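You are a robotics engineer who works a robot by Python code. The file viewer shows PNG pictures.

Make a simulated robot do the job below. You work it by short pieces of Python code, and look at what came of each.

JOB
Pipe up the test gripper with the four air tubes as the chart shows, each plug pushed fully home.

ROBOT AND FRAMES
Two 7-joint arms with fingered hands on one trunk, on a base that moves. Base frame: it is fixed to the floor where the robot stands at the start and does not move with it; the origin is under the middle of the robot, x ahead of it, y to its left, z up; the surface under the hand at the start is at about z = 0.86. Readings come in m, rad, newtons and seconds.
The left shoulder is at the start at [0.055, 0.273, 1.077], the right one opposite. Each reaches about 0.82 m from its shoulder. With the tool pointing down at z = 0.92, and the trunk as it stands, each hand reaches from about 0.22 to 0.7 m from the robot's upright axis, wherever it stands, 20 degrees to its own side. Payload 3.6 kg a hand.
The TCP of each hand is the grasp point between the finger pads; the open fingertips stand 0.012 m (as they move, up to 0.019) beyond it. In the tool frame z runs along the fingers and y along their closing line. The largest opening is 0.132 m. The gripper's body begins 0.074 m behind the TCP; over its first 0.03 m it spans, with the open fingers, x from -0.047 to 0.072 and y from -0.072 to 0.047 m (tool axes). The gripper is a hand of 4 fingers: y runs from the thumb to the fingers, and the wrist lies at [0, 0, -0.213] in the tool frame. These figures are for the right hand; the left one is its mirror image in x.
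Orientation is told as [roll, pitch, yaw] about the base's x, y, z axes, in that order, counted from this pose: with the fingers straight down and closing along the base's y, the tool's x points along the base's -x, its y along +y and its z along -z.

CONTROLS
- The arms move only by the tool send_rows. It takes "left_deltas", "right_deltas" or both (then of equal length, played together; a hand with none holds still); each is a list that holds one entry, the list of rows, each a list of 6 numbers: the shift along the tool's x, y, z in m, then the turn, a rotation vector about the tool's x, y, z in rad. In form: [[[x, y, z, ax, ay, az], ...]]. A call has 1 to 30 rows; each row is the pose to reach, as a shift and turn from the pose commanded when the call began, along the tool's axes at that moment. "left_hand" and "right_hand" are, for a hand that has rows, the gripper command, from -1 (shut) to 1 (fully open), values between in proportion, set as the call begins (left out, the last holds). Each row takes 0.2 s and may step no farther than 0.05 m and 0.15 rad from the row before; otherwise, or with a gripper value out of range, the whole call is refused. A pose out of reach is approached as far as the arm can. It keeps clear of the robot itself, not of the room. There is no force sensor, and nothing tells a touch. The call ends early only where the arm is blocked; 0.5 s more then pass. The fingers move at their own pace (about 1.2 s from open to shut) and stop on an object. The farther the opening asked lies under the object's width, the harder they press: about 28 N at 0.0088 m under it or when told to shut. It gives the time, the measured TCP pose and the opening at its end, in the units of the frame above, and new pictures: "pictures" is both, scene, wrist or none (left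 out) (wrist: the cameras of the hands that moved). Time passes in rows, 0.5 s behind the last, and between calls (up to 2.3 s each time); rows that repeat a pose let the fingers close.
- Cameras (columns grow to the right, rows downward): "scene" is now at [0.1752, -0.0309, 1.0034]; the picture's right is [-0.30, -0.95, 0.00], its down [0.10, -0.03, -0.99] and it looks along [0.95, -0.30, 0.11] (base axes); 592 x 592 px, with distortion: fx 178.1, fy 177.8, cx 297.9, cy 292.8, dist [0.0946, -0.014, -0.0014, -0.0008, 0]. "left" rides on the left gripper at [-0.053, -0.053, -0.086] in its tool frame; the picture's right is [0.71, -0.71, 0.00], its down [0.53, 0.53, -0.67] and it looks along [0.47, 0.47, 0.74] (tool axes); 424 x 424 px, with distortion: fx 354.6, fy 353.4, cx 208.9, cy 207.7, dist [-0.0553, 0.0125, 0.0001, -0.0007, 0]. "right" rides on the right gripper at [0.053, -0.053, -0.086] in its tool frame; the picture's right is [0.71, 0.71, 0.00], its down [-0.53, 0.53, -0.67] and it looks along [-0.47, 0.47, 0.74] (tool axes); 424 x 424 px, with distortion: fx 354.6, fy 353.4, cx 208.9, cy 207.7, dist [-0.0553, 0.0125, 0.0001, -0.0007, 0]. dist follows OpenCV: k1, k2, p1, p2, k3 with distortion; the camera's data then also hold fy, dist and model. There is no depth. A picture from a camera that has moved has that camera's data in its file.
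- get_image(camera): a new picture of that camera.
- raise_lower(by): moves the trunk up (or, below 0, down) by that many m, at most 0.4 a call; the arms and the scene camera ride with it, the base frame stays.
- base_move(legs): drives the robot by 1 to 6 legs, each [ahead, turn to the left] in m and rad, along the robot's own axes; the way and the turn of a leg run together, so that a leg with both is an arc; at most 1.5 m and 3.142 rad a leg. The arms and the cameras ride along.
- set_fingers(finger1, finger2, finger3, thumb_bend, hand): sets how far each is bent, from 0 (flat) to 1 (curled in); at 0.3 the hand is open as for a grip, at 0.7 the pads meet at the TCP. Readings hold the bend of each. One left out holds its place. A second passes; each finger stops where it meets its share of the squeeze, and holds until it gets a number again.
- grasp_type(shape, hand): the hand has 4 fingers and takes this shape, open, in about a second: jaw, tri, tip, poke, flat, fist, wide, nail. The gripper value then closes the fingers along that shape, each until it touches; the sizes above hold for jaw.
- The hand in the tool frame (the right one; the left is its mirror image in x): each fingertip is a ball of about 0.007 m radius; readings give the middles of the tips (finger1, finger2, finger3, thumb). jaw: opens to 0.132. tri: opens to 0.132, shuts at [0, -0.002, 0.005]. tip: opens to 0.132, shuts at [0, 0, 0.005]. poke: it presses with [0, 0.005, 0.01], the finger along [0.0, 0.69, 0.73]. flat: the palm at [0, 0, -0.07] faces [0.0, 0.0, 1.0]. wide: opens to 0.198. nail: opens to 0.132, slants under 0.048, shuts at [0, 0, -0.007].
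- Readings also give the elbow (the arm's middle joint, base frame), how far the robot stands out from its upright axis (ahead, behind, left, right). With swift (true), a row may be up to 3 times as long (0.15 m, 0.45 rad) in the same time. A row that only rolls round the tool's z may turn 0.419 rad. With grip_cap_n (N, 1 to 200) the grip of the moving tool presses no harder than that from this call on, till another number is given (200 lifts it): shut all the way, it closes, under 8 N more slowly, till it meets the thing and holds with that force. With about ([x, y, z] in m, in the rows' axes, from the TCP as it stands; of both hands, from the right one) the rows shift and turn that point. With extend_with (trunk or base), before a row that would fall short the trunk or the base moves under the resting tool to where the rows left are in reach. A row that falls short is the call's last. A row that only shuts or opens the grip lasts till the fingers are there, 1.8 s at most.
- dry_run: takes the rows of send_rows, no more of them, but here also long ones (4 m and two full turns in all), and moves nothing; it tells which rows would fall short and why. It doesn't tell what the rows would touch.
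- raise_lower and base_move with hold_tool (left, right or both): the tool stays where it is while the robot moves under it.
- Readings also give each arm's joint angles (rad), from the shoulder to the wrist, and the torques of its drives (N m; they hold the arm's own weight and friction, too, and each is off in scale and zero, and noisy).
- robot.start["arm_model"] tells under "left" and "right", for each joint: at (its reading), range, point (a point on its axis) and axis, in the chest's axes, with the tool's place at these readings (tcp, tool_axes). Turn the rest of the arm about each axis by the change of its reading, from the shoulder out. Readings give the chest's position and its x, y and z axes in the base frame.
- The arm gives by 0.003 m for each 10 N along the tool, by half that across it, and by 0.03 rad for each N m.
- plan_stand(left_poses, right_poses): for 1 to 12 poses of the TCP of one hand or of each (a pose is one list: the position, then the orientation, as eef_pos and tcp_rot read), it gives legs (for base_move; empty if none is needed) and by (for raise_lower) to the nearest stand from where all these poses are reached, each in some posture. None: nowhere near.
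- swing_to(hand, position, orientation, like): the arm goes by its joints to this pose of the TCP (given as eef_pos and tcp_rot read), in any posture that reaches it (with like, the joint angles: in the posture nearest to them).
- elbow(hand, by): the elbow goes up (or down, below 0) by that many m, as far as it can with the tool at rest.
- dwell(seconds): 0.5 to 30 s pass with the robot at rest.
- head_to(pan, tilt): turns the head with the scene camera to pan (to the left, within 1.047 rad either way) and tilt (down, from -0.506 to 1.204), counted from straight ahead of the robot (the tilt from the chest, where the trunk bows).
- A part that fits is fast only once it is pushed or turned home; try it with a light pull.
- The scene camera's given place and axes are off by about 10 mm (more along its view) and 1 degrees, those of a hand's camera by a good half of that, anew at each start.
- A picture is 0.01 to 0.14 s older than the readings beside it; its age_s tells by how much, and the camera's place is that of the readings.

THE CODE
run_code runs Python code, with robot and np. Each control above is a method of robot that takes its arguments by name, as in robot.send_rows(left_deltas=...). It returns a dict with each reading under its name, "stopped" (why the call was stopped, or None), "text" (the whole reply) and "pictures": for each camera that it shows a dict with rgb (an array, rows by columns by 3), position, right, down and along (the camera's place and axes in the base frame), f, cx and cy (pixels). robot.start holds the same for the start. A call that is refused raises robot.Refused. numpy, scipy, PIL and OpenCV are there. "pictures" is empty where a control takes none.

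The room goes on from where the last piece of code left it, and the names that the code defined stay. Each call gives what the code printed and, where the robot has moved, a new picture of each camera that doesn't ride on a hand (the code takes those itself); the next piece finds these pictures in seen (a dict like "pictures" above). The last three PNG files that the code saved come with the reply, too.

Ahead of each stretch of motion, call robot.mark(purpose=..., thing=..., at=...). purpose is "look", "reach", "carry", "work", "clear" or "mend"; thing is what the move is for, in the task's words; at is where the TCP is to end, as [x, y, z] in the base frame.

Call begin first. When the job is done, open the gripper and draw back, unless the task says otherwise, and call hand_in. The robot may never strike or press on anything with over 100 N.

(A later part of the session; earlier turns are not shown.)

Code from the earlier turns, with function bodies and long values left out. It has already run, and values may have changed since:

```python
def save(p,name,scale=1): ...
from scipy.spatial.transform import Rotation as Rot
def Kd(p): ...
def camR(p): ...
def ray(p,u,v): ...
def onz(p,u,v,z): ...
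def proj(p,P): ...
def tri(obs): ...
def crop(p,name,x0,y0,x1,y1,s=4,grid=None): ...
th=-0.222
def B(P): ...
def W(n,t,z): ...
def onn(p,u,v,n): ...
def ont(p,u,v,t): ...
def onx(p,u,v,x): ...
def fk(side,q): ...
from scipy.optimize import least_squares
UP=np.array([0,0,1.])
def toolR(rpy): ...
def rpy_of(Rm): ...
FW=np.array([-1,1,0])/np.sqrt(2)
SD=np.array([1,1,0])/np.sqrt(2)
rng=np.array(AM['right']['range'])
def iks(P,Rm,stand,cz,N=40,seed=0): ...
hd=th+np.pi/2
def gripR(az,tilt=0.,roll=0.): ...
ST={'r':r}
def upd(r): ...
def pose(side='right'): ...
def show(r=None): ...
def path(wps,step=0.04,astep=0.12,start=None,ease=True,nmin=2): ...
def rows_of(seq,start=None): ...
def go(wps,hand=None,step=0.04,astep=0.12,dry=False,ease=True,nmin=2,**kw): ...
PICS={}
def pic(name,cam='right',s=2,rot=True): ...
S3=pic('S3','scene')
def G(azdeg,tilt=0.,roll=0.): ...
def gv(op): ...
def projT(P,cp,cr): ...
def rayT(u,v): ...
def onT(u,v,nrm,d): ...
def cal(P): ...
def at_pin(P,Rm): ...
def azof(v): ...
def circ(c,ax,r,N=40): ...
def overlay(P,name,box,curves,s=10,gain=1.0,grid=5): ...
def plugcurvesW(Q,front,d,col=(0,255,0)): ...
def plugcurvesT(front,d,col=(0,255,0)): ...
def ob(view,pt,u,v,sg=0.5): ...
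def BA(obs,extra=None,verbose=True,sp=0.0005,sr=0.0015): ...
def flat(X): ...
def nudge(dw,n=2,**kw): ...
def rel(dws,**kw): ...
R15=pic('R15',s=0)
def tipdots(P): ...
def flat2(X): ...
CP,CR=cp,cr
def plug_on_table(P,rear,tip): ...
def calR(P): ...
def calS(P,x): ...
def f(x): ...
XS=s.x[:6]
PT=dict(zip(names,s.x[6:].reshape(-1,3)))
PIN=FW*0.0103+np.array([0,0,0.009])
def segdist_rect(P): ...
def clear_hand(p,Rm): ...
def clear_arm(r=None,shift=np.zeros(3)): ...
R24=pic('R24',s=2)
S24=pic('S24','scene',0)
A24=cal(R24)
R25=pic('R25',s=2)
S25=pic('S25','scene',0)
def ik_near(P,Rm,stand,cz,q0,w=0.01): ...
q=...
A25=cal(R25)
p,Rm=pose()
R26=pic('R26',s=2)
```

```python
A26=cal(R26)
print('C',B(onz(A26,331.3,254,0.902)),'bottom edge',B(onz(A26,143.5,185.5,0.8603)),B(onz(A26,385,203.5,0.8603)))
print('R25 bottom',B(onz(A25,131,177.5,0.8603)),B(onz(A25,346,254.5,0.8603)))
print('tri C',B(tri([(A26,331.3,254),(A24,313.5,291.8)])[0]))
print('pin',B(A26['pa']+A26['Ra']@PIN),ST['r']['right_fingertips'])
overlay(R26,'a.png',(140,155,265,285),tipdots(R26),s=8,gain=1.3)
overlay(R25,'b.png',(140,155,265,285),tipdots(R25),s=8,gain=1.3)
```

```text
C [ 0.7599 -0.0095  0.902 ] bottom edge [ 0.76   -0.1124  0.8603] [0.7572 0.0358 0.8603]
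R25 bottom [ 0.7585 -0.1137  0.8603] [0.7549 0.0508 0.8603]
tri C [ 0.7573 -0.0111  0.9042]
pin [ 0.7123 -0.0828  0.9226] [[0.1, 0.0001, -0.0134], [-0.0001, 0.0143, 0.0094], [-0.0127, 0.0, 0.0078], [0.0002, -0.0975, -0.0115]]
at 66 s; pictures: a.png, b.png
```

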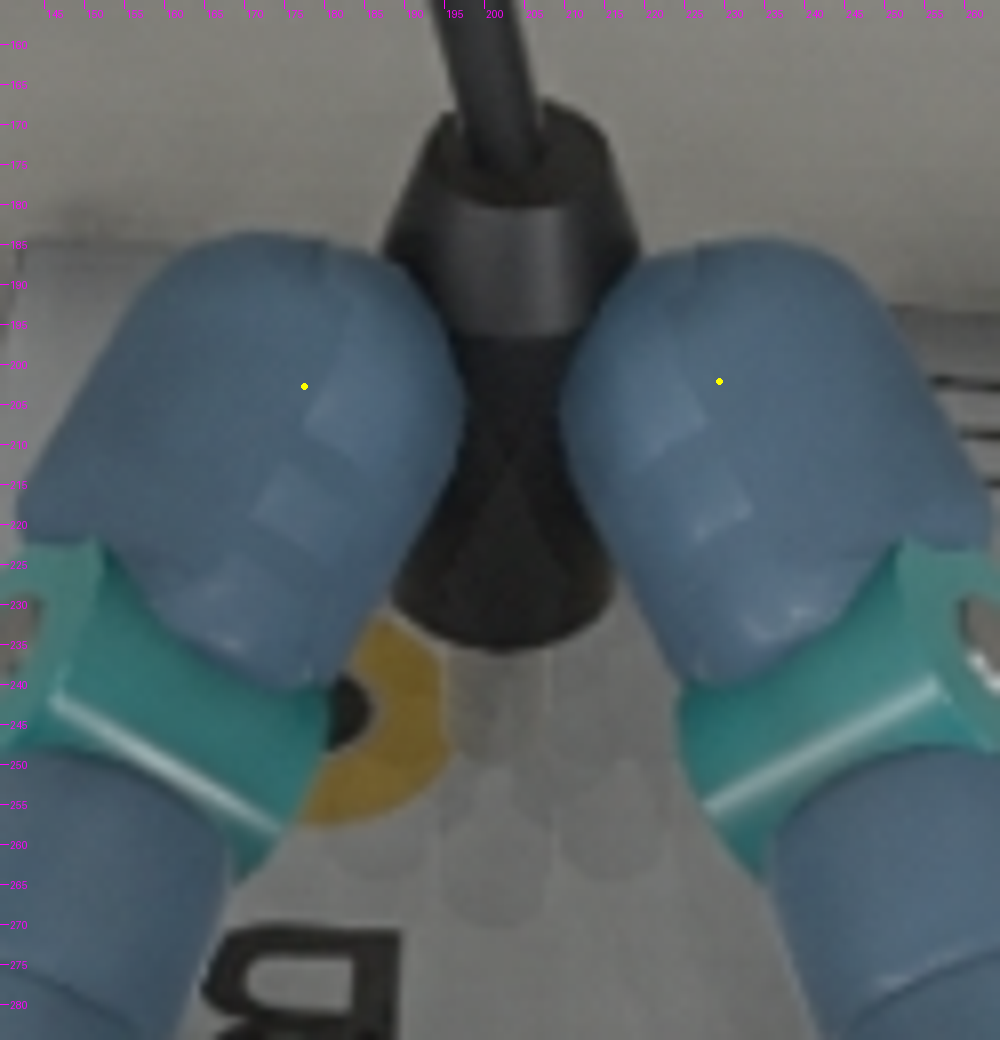

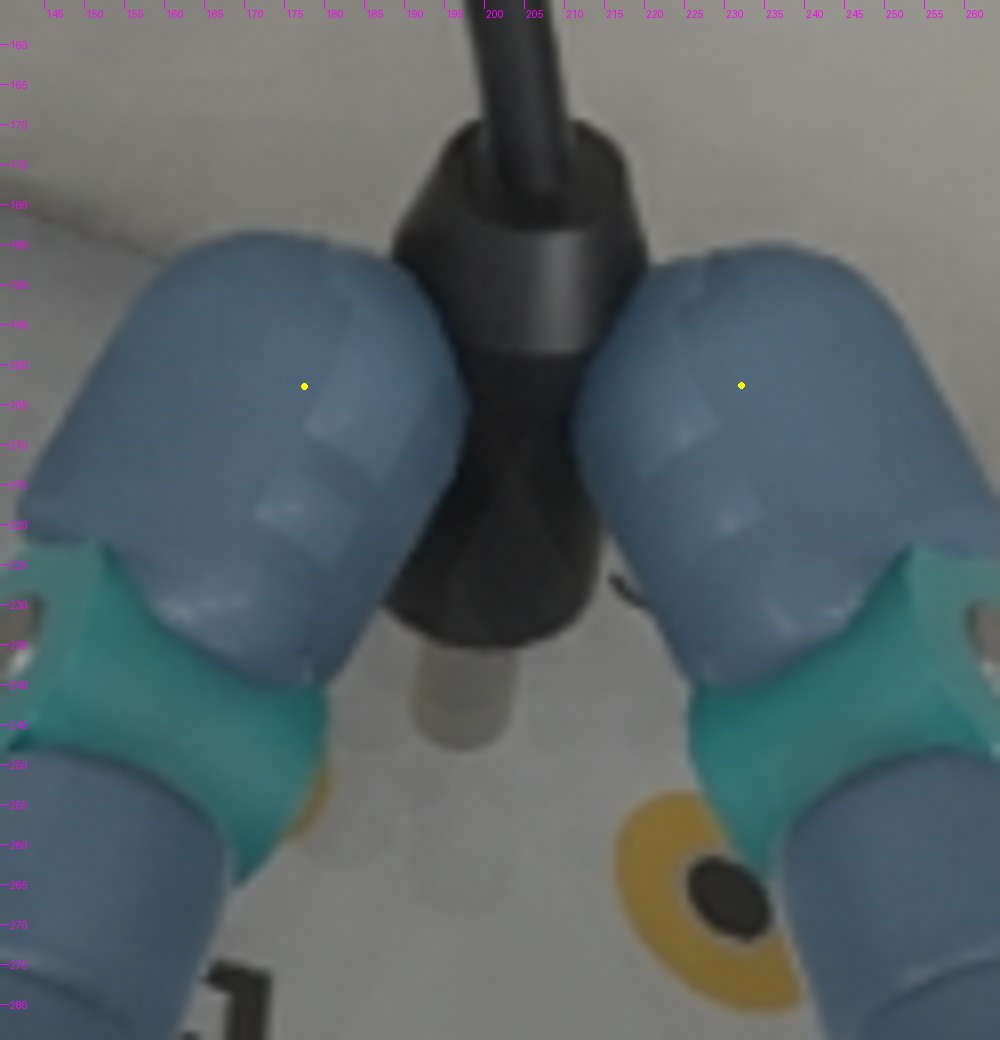

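```python
# features per ring: (lowest v, u left, u right); None where hidden
def ringfeat(front,d,prof,pj):
    out=[]
    for s,r_ in prof:
        uv=pj(circ(front+s*d,d,r_,120));out.append((uv[:,1].max(),uv[:,0].min(),uv[:,0].max()))
    return np.array(out)
def resid(F,obs,sg=0.4):
    o=np.array([[np.nan if x is None else x for x in row] for row in obs],float);r_=(F-o)/sg;return r_[~np.isnan(r_)]
tabobs={'R17':[(200,188.3,211.5),(214,184,217.3),(243.7,187,215.7),(251.8,195.5,208)],
'R12':[(204.3,187.6,211.6),(218.5,183.3,216.7),(248.6,186,215.5),(256.6,194.3,207.4)],
'R10':[(202.4,187.6,212.4),(217,183.4,217.8),(248.2,186.3,215.8),(256.6,194.6,208.2)],
'R6':[(144.5,194.5,214.4),(157.5,190.7,218.3),(188.6,192.5,217.3),(199.4,199.4,210.6)],
'R4':[(33.5,186,201.2),(45.7,183,204.3),(81.8,183.8,204.3),(100.3,189.7,198.4)]}
def mkprof(x): return [(-x[0],x[3]),(-x[1],x[4]),(0,x[4]),(x[2],x[5])]
def f(x):
    res=[]
    for i,(k,o) in enumerate(tabobs.items()):
        Q=cal(PICS[k]);y=x[6+4*i:10+4*i];a=th+y[3];dd=np.array([np.cos(a),np.sin(a),0])
        res+= [resid(ringfeat(W(*y[:3]),dd,mkprof(x),lambda P:proj(Q,P)),o),[(y[2]-0.866)/0.0007]]
    return np.concatenate(res)
s=least_squares(f,np.r_[0.0275,0.0215,0.0133,0.0044,0.0062,0.0027,np.tile([0.6935,-0.6305,0.866,np.radians(-145.5)],5)],x_scale=0.001)
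print(s.x[:6],2*s.cost,len(s.fun)-len(s.x));print(s.x[6:].reshape(-1,4))
PR=mkprof(s.x);PROF=PR
def inhand(obs,verbose=True):
    def dirT(y): # y: yaw (to picture right = left of the plug), need tilt
        return (FW*np.cos(y[0])+SD*np.sin(y[0]))*np.cos(y[1])+np.array([0,0,1.])*np.sin(y[1])
    def f(y):
        return resid(ringfeat(FW*y[2]+SD*y[3]+[0,0,y[4]],dirT(y),PR,lambda P:projT(P,CP,CR)[0]),obs)
    def f2(y):
        dd=dirT(y);fr=FW*y[2]+SD*y[3]+[0,0,y[4]];zp=(fr-dd*(y[2]-0.0098)/(dd@FW))[2]
        return np.r_[f(y),(zp-ZPIN[0])/ZPIN[1]]
    s=least_squares(f2,[0,0.2,0.027,0,0.015],x_scale=[0.03,0.03,.001,.001,.001]);y=s.x
    dd=dirT(y);fr=FW*y[2]+SD*y[3]+[0,0,y[4]];sd=np.sqrt(np.diag(np.linalg.inv(s.jac.T@s.jac)))
    if verbose: print('yaw',round(np.degrees(y[0]),1),'level at tilt',round(np.degrees(y[1]),1),'front fw/side/z',y[2:],'axis z at pinch',round((fr-dd*(y[2]-0.0098)/(dd@FW))[2],4),'sd',sd,'chi2',round(2*s.cost,1))
    return fr,dd
ZPIN=(0.0115,0.002)
fr,dd=inhand([(180.3,192.3,214.8),(196.8,187.3,219.7),(236,None,216.2),(250,195.5,207.8)])
inhand([(183.3,194.3,217),(198.6,188.5,220.5),(235.6,None,214.6),(248.3,191.2,203.7)])
inhand([(187.3,195,217.7),(202.3,188.6,220.4),(236.5,None,None),(247.5,189,201.5)])
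inhand([(192.6,190,214),(207,None,None),(237.5,188.6,216.7),(246,196.8,209.3)])
overlay(R26,'a.png',(140,155,265,285),plugcurvesT(fr,dd),s=8,gain=1.3)
```

```text
[0.0271 0.0212 0.0129 0.0042 0.0061 0.0029] 14.899112945747083 39
[[ 0.6919 -0.6301  0.8661 -2.5223]
 [ 0.6953 -0.6296  0.8655 -2.5515]
 [ 0.6954 -0.6297  0.8654 -2.5502]
 [ 0.6938 -0.6307  0.8662 -2.5463]
 [ 0.6944 -0.6313  0.8663 -2.5489]]
yaw -2.0 level at tilt 1.2 front fw/side/z [ 0.028  -0.0003  0.0155] axis z at pinch 0.0151 sd [0.0037 0.0106 0.0009 0.0001 0.0009] chi2 10.4
yaw -5.6 level at tilt 4.1 front fw/side/z [ 0.0282 -0.0013  0.016 ] axis z at pinch 0.0147 sd [0.0037 0.01   0.0009 0.0001 0.0009] chi2 5.3
yaw -7.5 level at tilt 6.9 front fw/side/z [ 0.0291 -0.0019  0.0167] axis z at pinch 0.0143 sd [0.004  0.0096 0.001  0.0001 0.001 ] chi2 3.2
yaw -0.2 level at tilt 11.9 front fw/side/z [ 0.0292 -0.0001  0.0166] axis z at pinch 0.0125 sd [0.004  0.0092 0.0012 0.0001 0.0011] chi2 3.9
at 66 s; pictures: a.png
```

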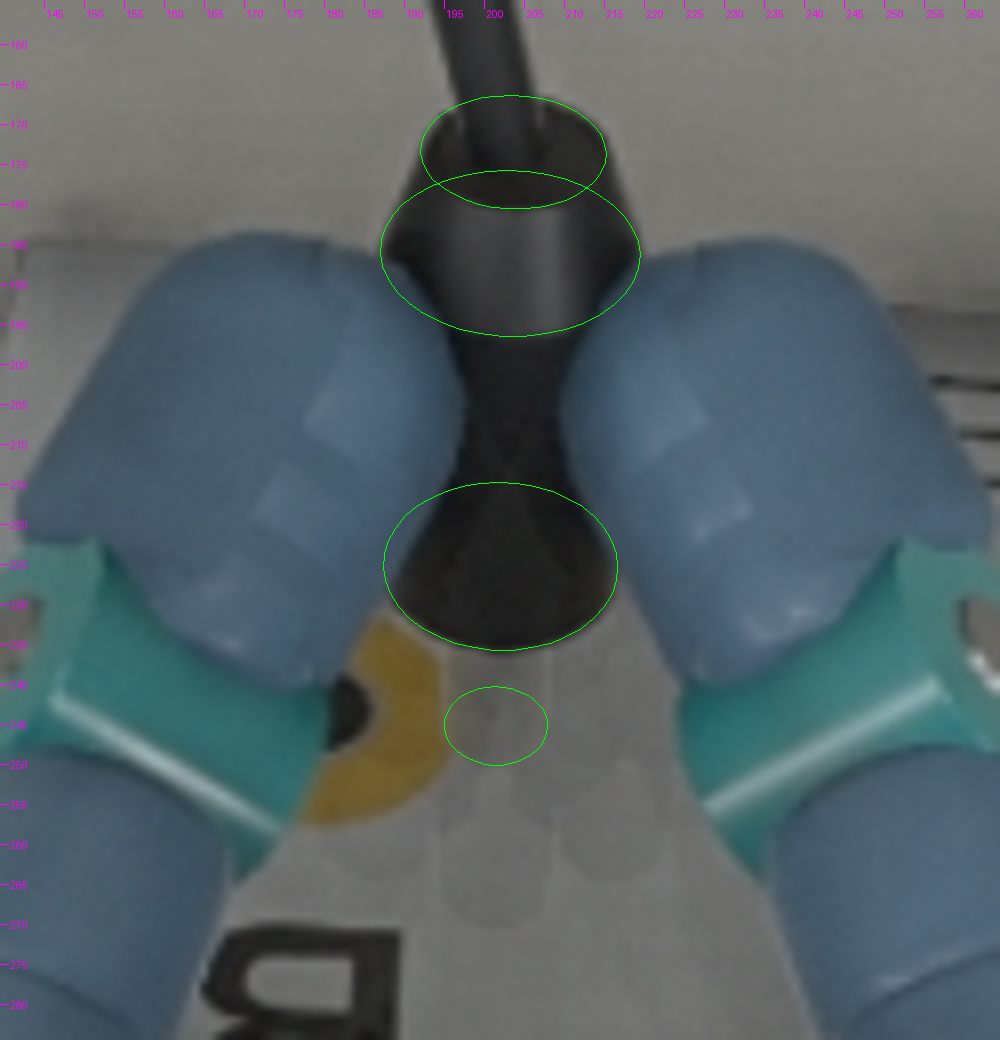

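```python
def at_pt(Pw,Rm,Pt): return (np.array(Pw)-Rm@Pt,Rm)
TIP=fr+0.0129*dd
go([at_pt(W(0.742,0.0,0.907),G(4,1),TIP),at_pt(W(0.735,0.088,0.905),G(2,2),TIP)],step=0.03)
p,Rm=pose();print(clear_hand(p,Rm),clear_arm(),ST['r']['right_fingertips'])
R27=pic('R27',s=2)
overlay(R27,'a.png',(140,155,265,285),plugcurvesT(fr,dd),s=8,gain=1.3)
```

```text
t 67.9 stopped None | tcp B [0.6947 0.0892 0.9163] az 2.3 tilt 2.1 roll 0.2 gap 0.1247
  q [0.459, 1.656, -1.141, 1.564, -1.473, 0.867, -2.37] elbow [ 0.6586 -0.1365  1.3115] base [ 0.0663 -0.2112] -0.05 chest z 1.297
{'wrist': 0.053, 'neck': 0.079, 'palm': 0.099, 'cam': 0.057, 'f1': 0.139, 'th': 0.118} (np.float64(0.063), np.float64(0.136)) [[0.1, 0.0001, -0.0134], [0.0004, 0.0133, 0.0104], [-0.0113, -0.0006, 0.0086], [0.0002, -0.0975, -0.0115]]
at 68 s; pictures: scene, R27.png, a.png
```

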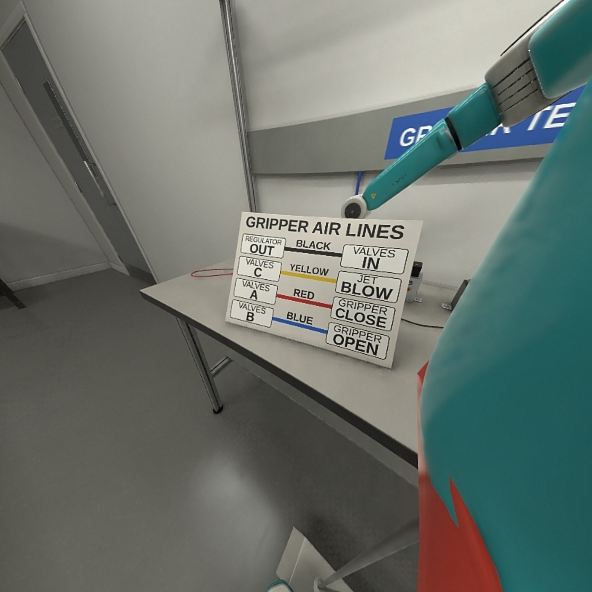

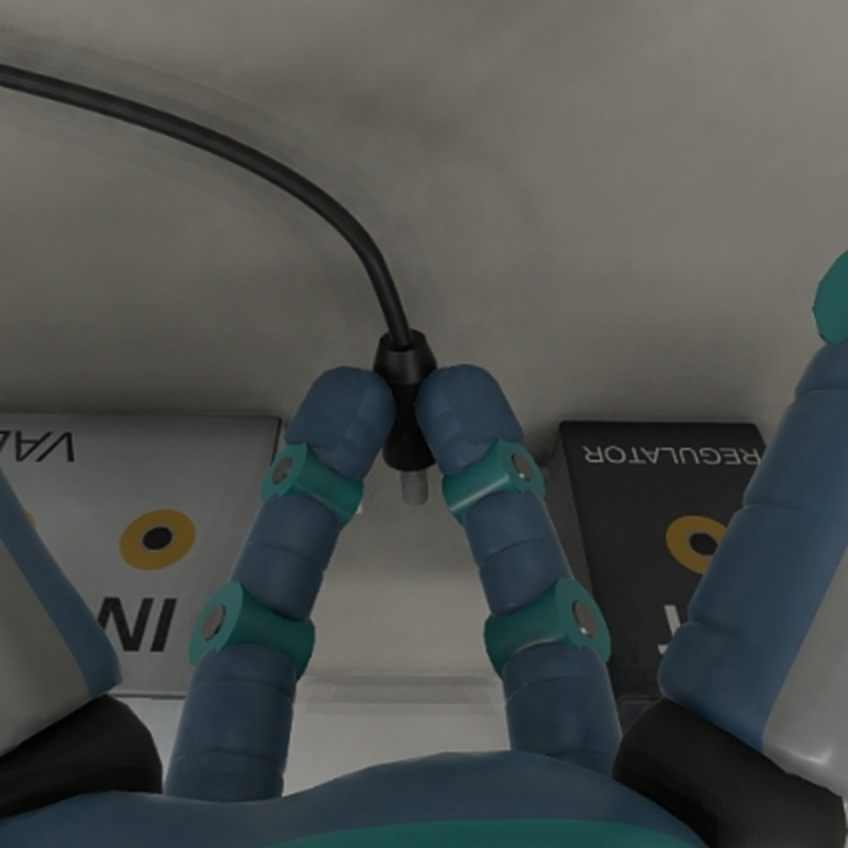

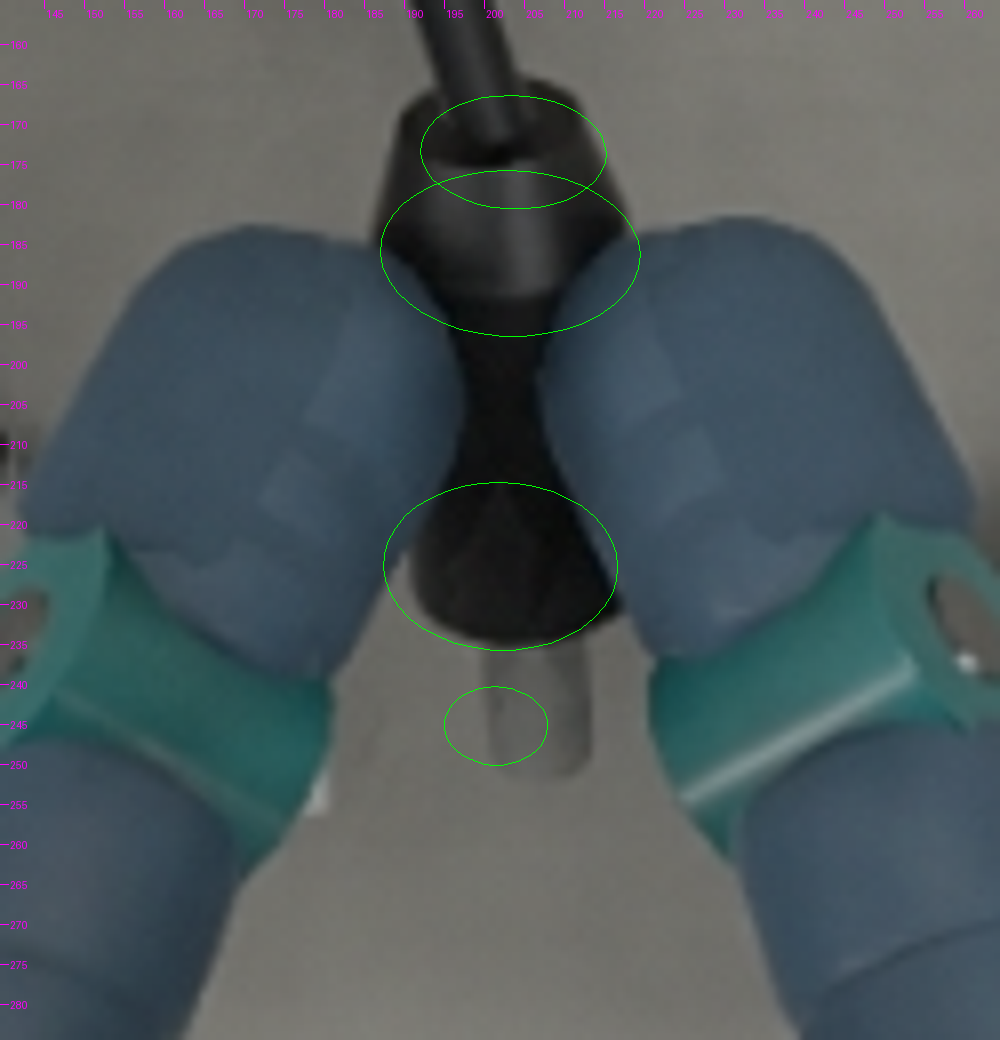

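```python
A27=cal(R27)
print('OUT',B(onz(A27,351,271.8,0.903)),'IN',B(onz(A27,78.5,269.8,0.903)),'edge',B(onz(A27,280.5,210.3,0.8603)),B(onz(A27,377,211.5,0.8603)),B(onz(A27,140,208,0.8603)),B(onz(A27,5,206.5,0.8603)))
PA=FW*0.0095+np.array([0,0,0.0165])
robot.mark(purpose='mend',thing='first plug of the black air tube',at=W(0.70,0.15,0.88).tolist())
wp=[at_pt(W(0.705,0.125,0.878),G(8,3),PA),at_pt(W(0.705,0.175,0.873),G(14,6),PA),at_pt(W(0.702,0.152,0.8655),G(14,12),PA)]
print(clear_hand(*wp[-1]))
go(wp,step=0.025)
print(ST['r']['right_fingertips'])
R28=pic('R28',s=2)
overlay(R28,'a.png',(140,155,265,285),tipdots(R28),s=8,gain=1.3)
```

```text
OUT [0.7549 0.164  0.903 ] IN [0.7564 0.032  0.903 ] edge [0.7553 0.1356 0.8603] [0.7546 0.1924 0.8603] [0.7558 0.056  0.8603] [ 0.7569 -0.0206  0.8603]
{'wrist': 0.031, 'neck': 0.08, 'palm': 0.11, 'cam': 0.076, 'f1': 0.156, 'th': 0.16}
t 69.8 stopped None | tcp B [0.688  0.1493 0.881 ] az 14.0 tilt 11.8 roll -0.3 gap 0.1247
  q [0.572, 1.45, -1.19, 1.463, -1.822, 0.918, -2.311] elbow [ 0.645  -0.0914  1.2634] base [ 0.0663 -0.2112] -0.05 chest z 1.2948
[[0.1, 0.0001, -0.0134], [0.0004, 0.0133, 0.0104], [-0.0113, -0.0006, 0.0086], [0.0002, -0.0975, -0.0115]]
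at 70 s; pictures: scene, R28.png, a.png
```

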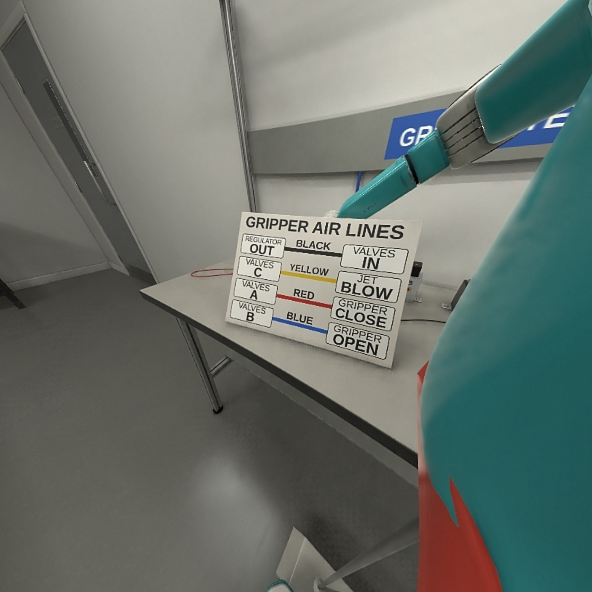

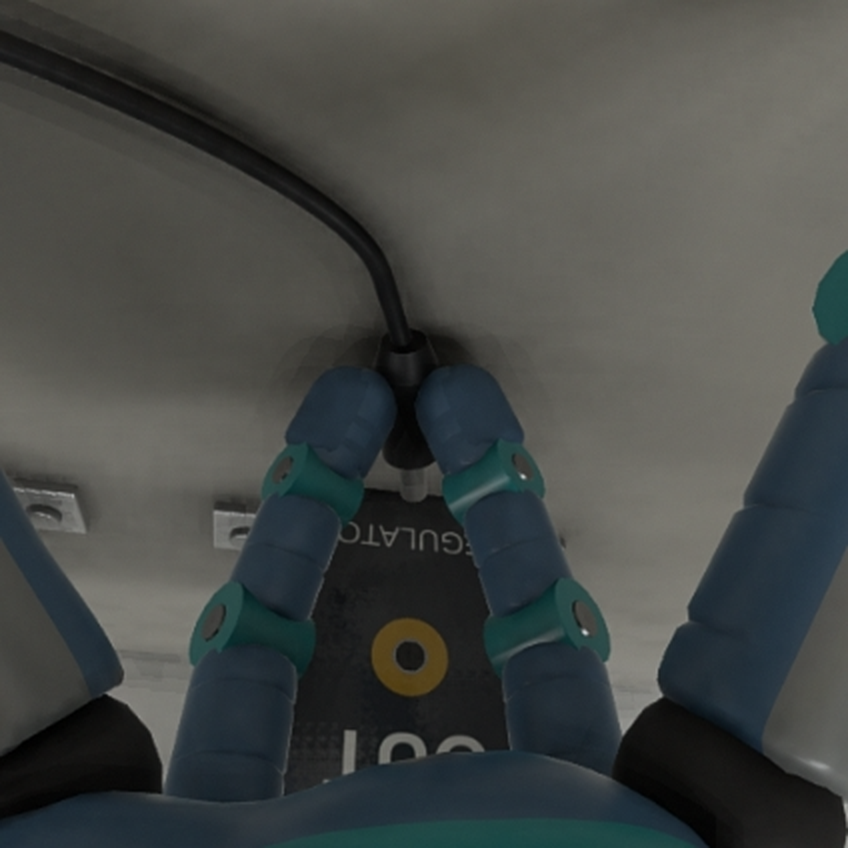

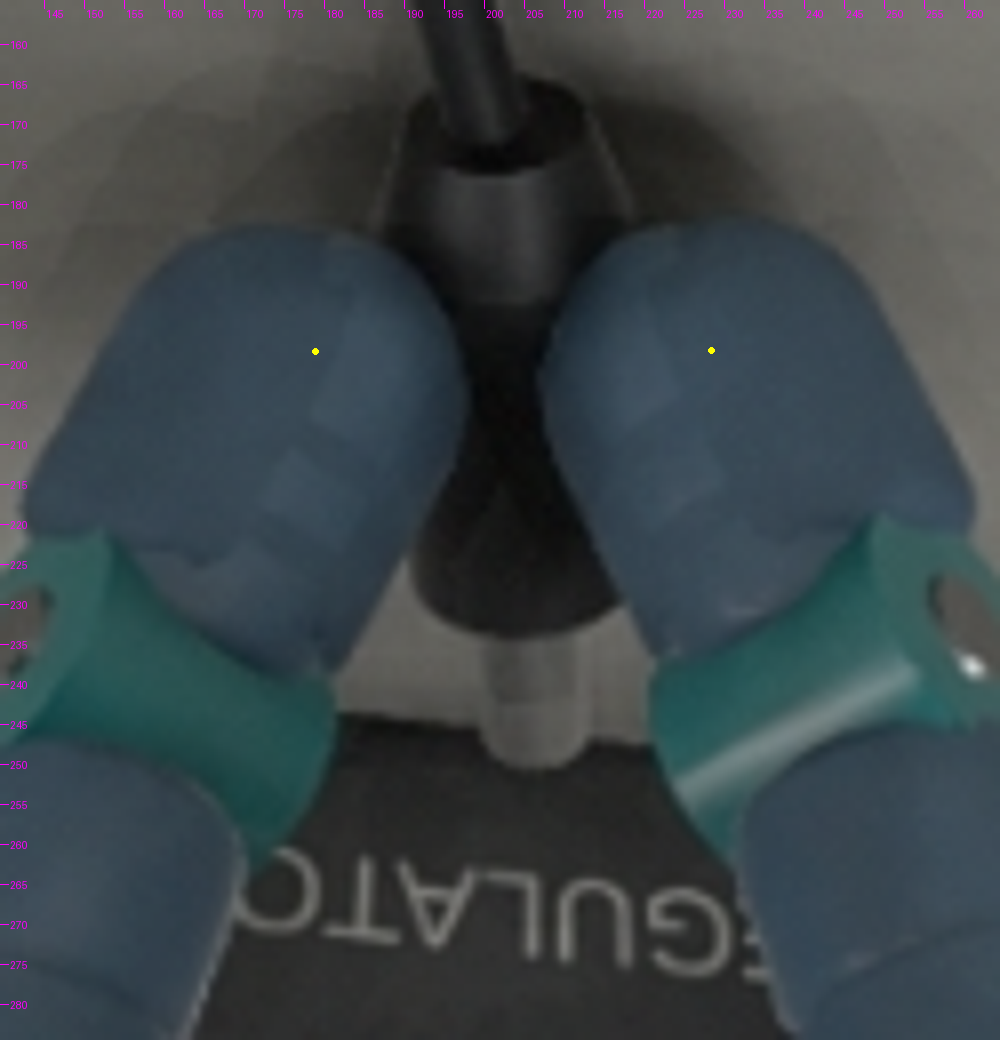

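```python
inhand([(189.3,179.8,202.5),(None,None,None),(237.2,None,None),(246.5,206.3,219.2)]);print(R15['tips'][1:3])
A28=cal(R28);print('OUT',B(onz(A28,204.8,328.3,0.903)),B(tri([(A28,204.8,328.3),(A27,351,271.8)])[0]))
r=upd(robot.set_fingers(finger2=0.595,finger3=0.595,hand='right'));print(r['right_fingertips'],r['right_bend']);show()
R29=pic('R29',s=2)
overlay(R29,'a.png',(140,155,265,285),tipdots(R29),s=8,gain=1.6)
```

```text
yaw 11.7 level at tilt 8.9 front fw/side/z [0.0269 0.0016 0.0146] axis z at pinch 0.0119 sd [0.0048 0.0119 0.0013 0.0001 0.0012] chi2 2.5
[[ 0.0001  0.0114  0.0091]
 [-0.0167  0.0004  0.0111]]
OUT [0.7555 0.1661 0.903 ] [0.757  0.1658 0.902 ]
[[0.1, 0.0001, -0.0134], [0.0003, 0.0258, 0.0071], [-0.0249, 0.0003, 0.0059], [0.0002, -0.0975, -0.0115]] [0.0, 0.58, 0.59, 0.0]
t 71.1 stopped None | tcp B [0.6881 0.1492 0.8808] az 13.9 tilt 11.8 roll -0.3 gap 0.1247
  q [0.572, 1.45, -1.19, 1.461, -1.82, 0.92, -2.314] elbow [ 0.6492 -0.0944  1.2645] base [ 0.0663 -0.2112] -0.05 chest z 1.2948
at 71 s; pictures: scene, R29.png, a.png
```

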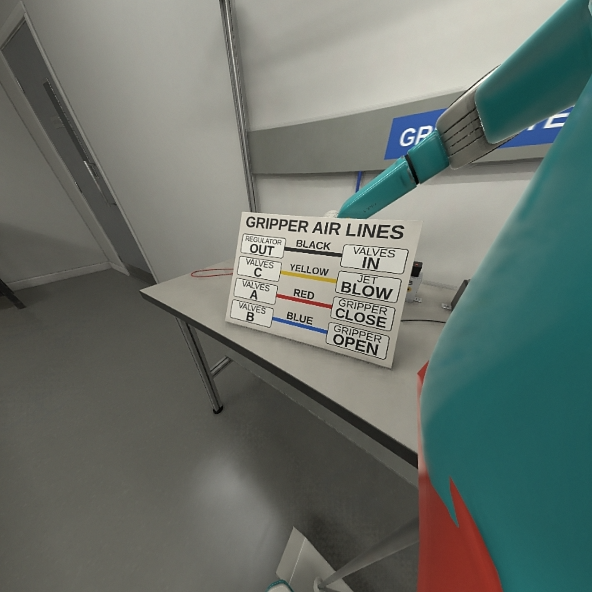

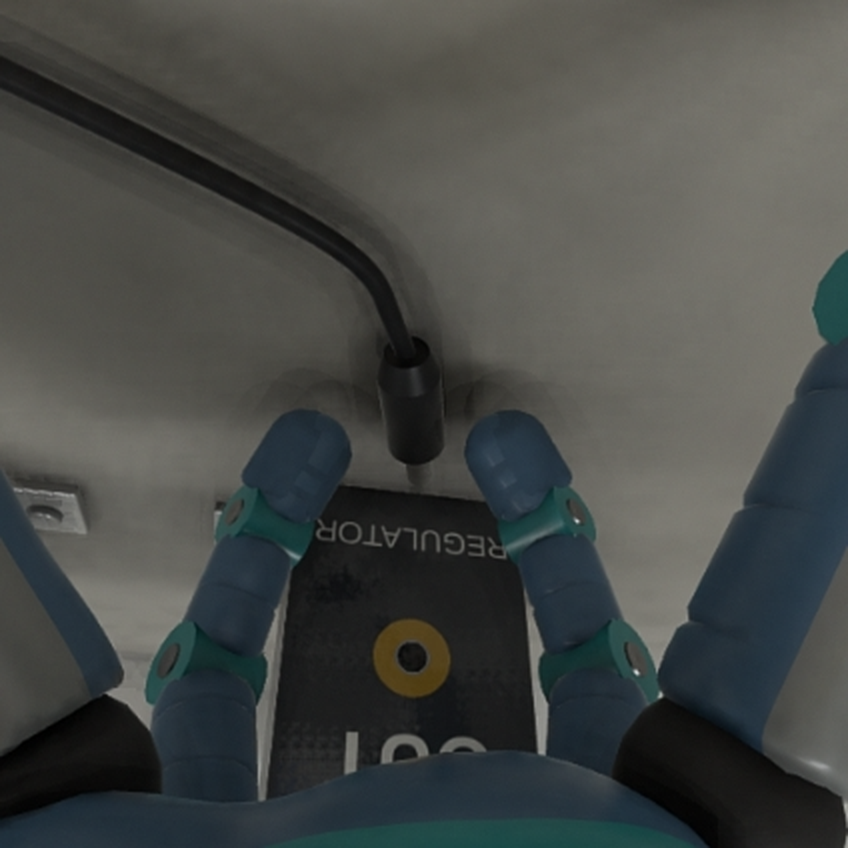

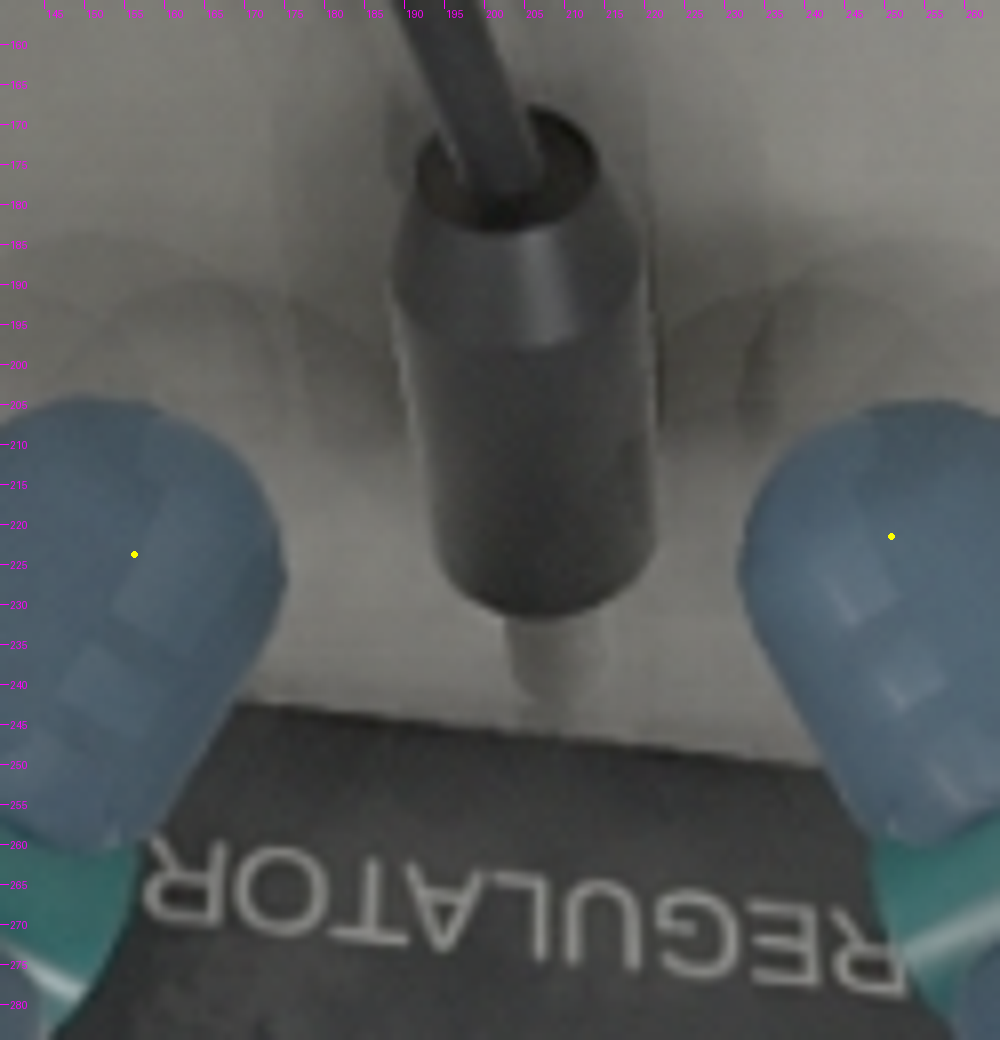

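```python
def plugW(P,obs,z=0.8655,sz=0.0006,spitch=0.03,verbose=True):
    Q=cal(P)
    def un(y): a=th+y[3];return W(*y[:3]),np.array([np.cos(a)*np.cos(y[4]),np.sin(a)*np.cos(y[4]),np.sin(y[4])])
    c=[(o[1]+o[2])/2 if o[1] and o[2] else None for o in obs]
    f0=onz(Q,c[2] or 202,obs[2][0]-10,z);f_=Q['Ra']@FW
    def f(y):
        F,dd=un(y);return np.r_[resid(ringfeat(F,dd,PR,lambda X:proj(Q,X)),obs),((F-0.017*dd)[2]-z)/sz,y[4]/spitch]
    s=least_squares(f,np.r_[B(f0),np.radians(azof(f_)),0],x_scale=[.001,.001,.001,.03,.03]);F,dd=un(s.x)
    if verbose: print('front',B(F),'az',round(azof(dd),1),'pitch',round(np.degrees(s.x[4]),1),'chi2',round(2*s.cost,1))
    return F,dd
front,d=plugW(R29,[(183.5,191.3,214.4),(198,188.4,220.3),(231.8,193.7,221.5),(242.6,203,215)],spitch=0.1)
d[2]=0;d/=np.linalg.norm(d)
PG=FW*0.0135+np.array([0,0,0.0052])   # middle of the tips just before the squeeze
tg=at_pt(np.r_[(front-0.0165*d)[:2],0.8670],G(azof(d),11),PG);print(B(tg[0]),clear_hand(*tg))
p,Rm=pose()
r=upd(robot.set_fingers(finger2=0.62,finger3=0.62,hand='right'));print(r['right_fingertips'],r['right_bend'])
go([(tg[0]+[0,0,0.008],tg[1]),tg],step=0.005)
print(ST['r']['right_fingertips'])
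R30=pic('R30',s=0);print(B(cal(R30)['pa']))
overlay(R30,'a.png',(140,155,265,285),tipdots(R30),s=8,gain=1.6)
```

```text
front [0.7211 0.1587 0.867 ] az 17.2 pitch 4.2 chi2 5.0
[0.6917 0.1496 0.8695] {'wrist': 0.04, 'neck': 0.089, 'palm': 0.118, 'cam': 0.084, 'f1': 0.159, 'th': 0.17}
[[0.1, 0.0001, -0.0134], [0.0003, 0.0198, 0.0056], [-0.0199, 0.0003, 0.0068], [0.0002, -0.0975, -0.0115]] [0.0, 0.62, 0.62, 0.0]
t 73.4 stopped None | tcp B [0.6937 0.1493 0.8706] az 17.0 tilt 11.3 roll -0.1 gap 0.1245
  q [0.56, 1.428, -1.192, 1.412, -1.799, 0.883, -2.407] elbow [ 0.6459 -0.0913  1.258 ] base [ 0.0663 -0.2112] -0.05 chest z 1.2949
[[0.1, 0.0001, -0.0134], [-0.0001, 0.0194, 0.0046], [-0.0204, 0.0, 0.0044], [0.0003, -0.0976, -0.0136]]
[0.6935 0.1491 0.8706]
at 73 s; pictures: scene, a.png
```

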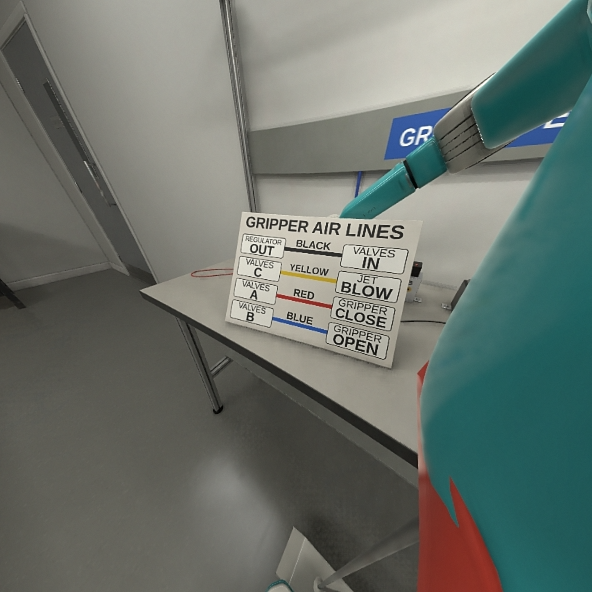

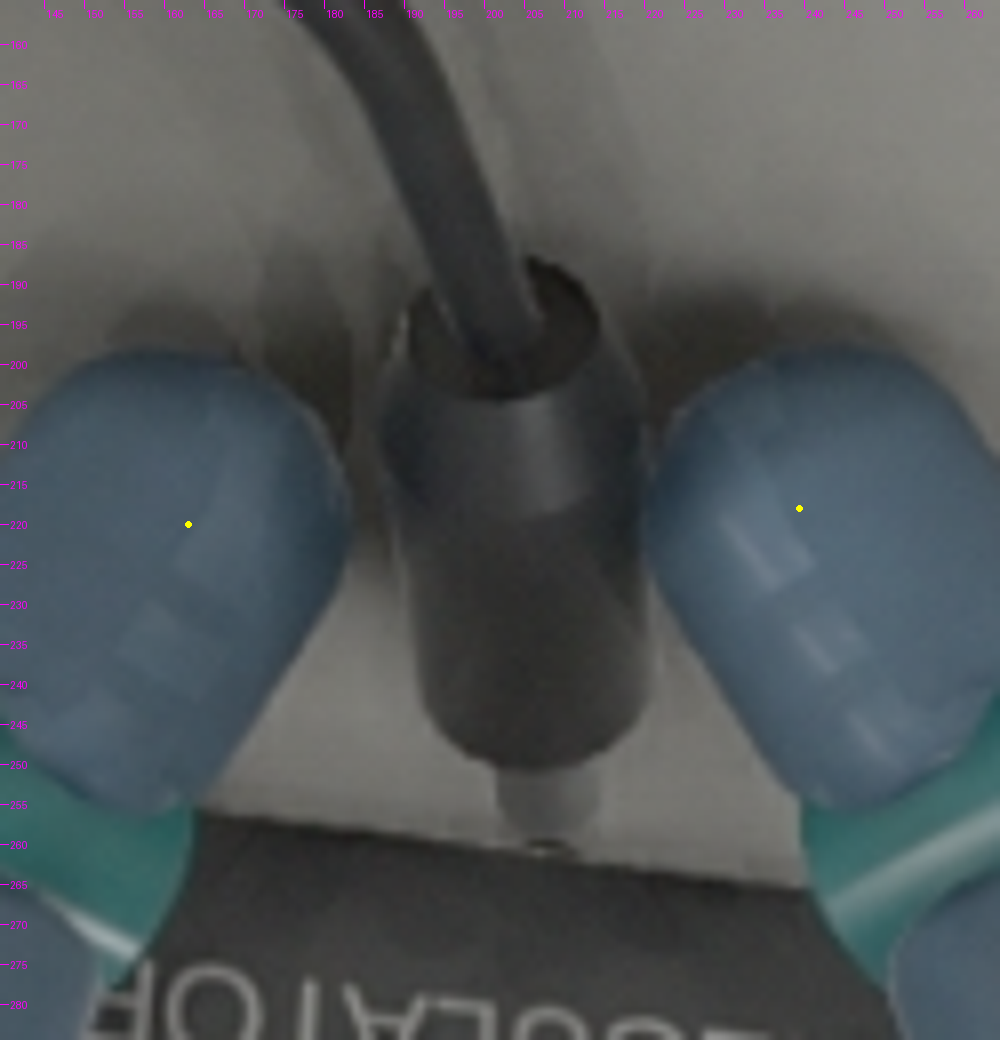

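```python
rel([[0,0,-0.0015]])
r=upd(robot.set_fingers(finger2=0.70,finger3=0.70,hand='right'));print(r['right_fingertips'],r['right_bend']);show()
R31=pic('R31',s=0);print(B(cal(R31)['pa']))
overlay(R31,'a.png',(140,155,265,285),tipdots(R31),s=8,gain=1.6)
```

```text
t 74.2 stopped None | tcp B [0.6939 0.1496 0.8705] az 17.0 tilt 11.3 roll 0.0 gap 0.1246
  q [0.559, 1.428, -1.192, 1.414, -1.801, 0.88, -2.405] elbow [ 0.6459 -0.0913  1.258 ] base [ 0.0663 -0.2112] -0.05 chest z 1.2965
[[0.1, 0.0001, -0.0134], [-0.0002, 0.0182, 0.008], [-0.0126, 0.0008, 0.0094], [-0.0002, -0.097, -0.0119]] [0.0, 0.62, 0.64, 0.0]
t 75.5 stopped None | tcp B [0.6958 0.1492 0.8753] az 17.1 tilt 11.8 roll -0.1 gap 0.1245
  q [0.564, 1.435, -1.192, 1.419, -1.81, 0.888, -2.398] elbow [ 0.6451 -0.0909  1.2598] base [ 0.0663 -0.2112] -0.05 chest z 1.2976
[0.6946 0.1491 0.8755]
at 75 s; pictures: scene, a.png
```

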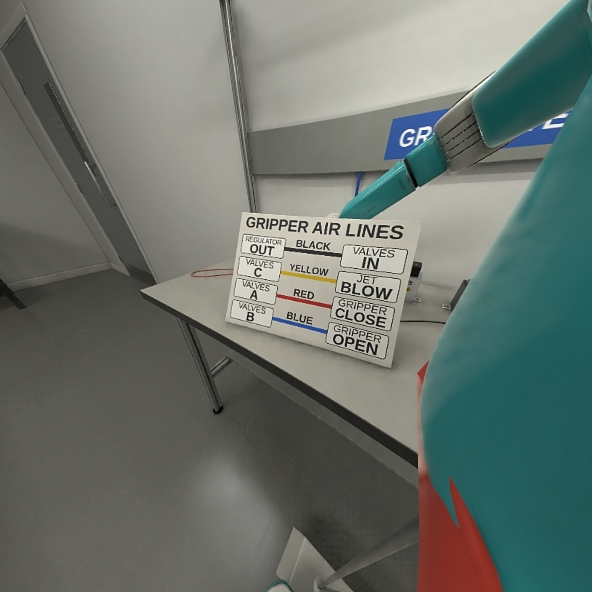

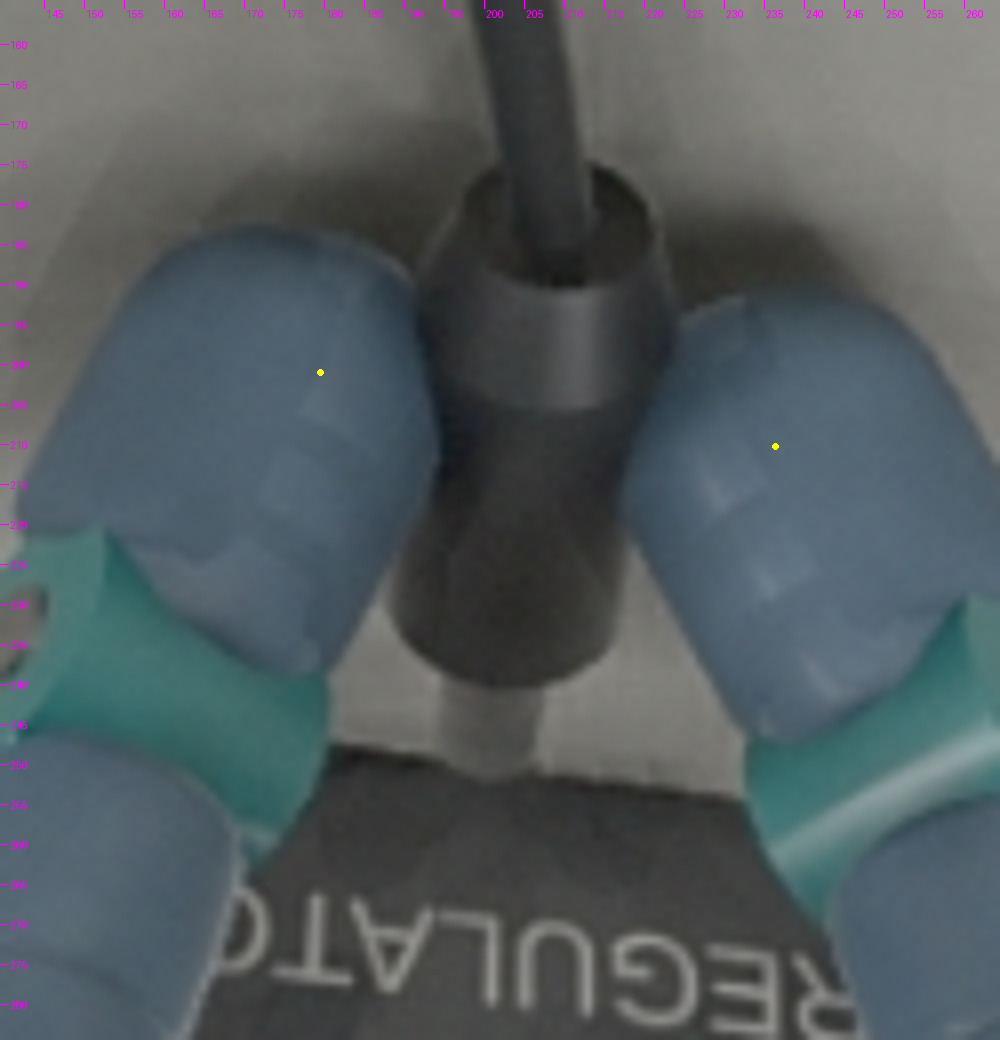

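```python
fr,dd=inhand([(190.7,197.3,221),(205.7,191,224.3),(240.5,188.3,216.8),(252,194.2,207)])
def aimR(dd,azp=0.,pitch=0.,roll=0.):
    # hand orientation that lays the held plug (tool direction dd) along heading azp, level
    a=th+np.radians(azp);tgt=np.array([np.cos(a)*np.cos(np.radians(pitch)),np.sin(a)*np.cos(np.radians(pitch)),np.sin(np.radians(pitch))])
    s=least_squares(lambda y:G(y[0],y[1],0)@dd-tgt,[azp,5.])
    print('hand az',round(s.x[0],1),'tilt',round(s.x[1],1))
    return Rot.from_rotvec(tgt*np.radians(roll)).as_matrix()@G(*s.x)
OUT=W(0.7562,0.1658,0.9025);AZB=-0.9
dn=np.array([np.cos(th+np.radians(AZB)),np.sin(th+np.radians(AZB)),0]);dl=np.cross(UP,dn)
TIP=fr+0.0129*dd;Rg=aimR(dd,AZB)
robot.mark(purpose='carry',thing='first plug of the black air tube, to regulator OUT',at=at_pt(OUT,Rg,fr)[0].tolist())
p,Rm=pose()
go([(p+[0,0,0.008],Rm),at_pt(OUT-0.012*dn,Rg,TIP)],step=0.012)
print(ST['r']['right_fingertips'],clear_hand(*pose()))
R32=pic('R32',s=2)
overlay(R32,'a.png',(140,155,265,300),plugcurvesT(fr,dd),s=8,gain=1.6)
```

```text
yaw -5.5 level at tilt 6.4 front fw/side/z [ 0.0288 -0.      0.014 ] axis z at pinch 0.0118 sd [0.0036 0.009  0.0009 0.0001 0.0008] chi2 4.4
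hand az 4.6 tilt 6.4
t 77.1 stopped None | tcp B [0.6985 0.162  0.9072] az 4.6 tilt 5.7 roll -0.0 gap 0.1245
  q [0.613, 1.442, -1.134, 1.325, -1.604, 1.012, -2.389] elbow [ 0.645  -0.0848  1.2663] base [ 0.0663 -0.2112] -0.05 chest z 1.2962
[[0.1, 0.0001, -0.0134], [-0.0002, 0.0182, 0.008], [-0.0121, 0.0, 0.0111], [-0.0002, -0.097, -0.0119]] {'wrist': 0.059, 'neck': 0.091, 'palm': 0.115, 'cam': 0.076, 'f1': 0.159, 'th': 0.143}
at 77 s; pictures: scene, R32.png, a.png
```

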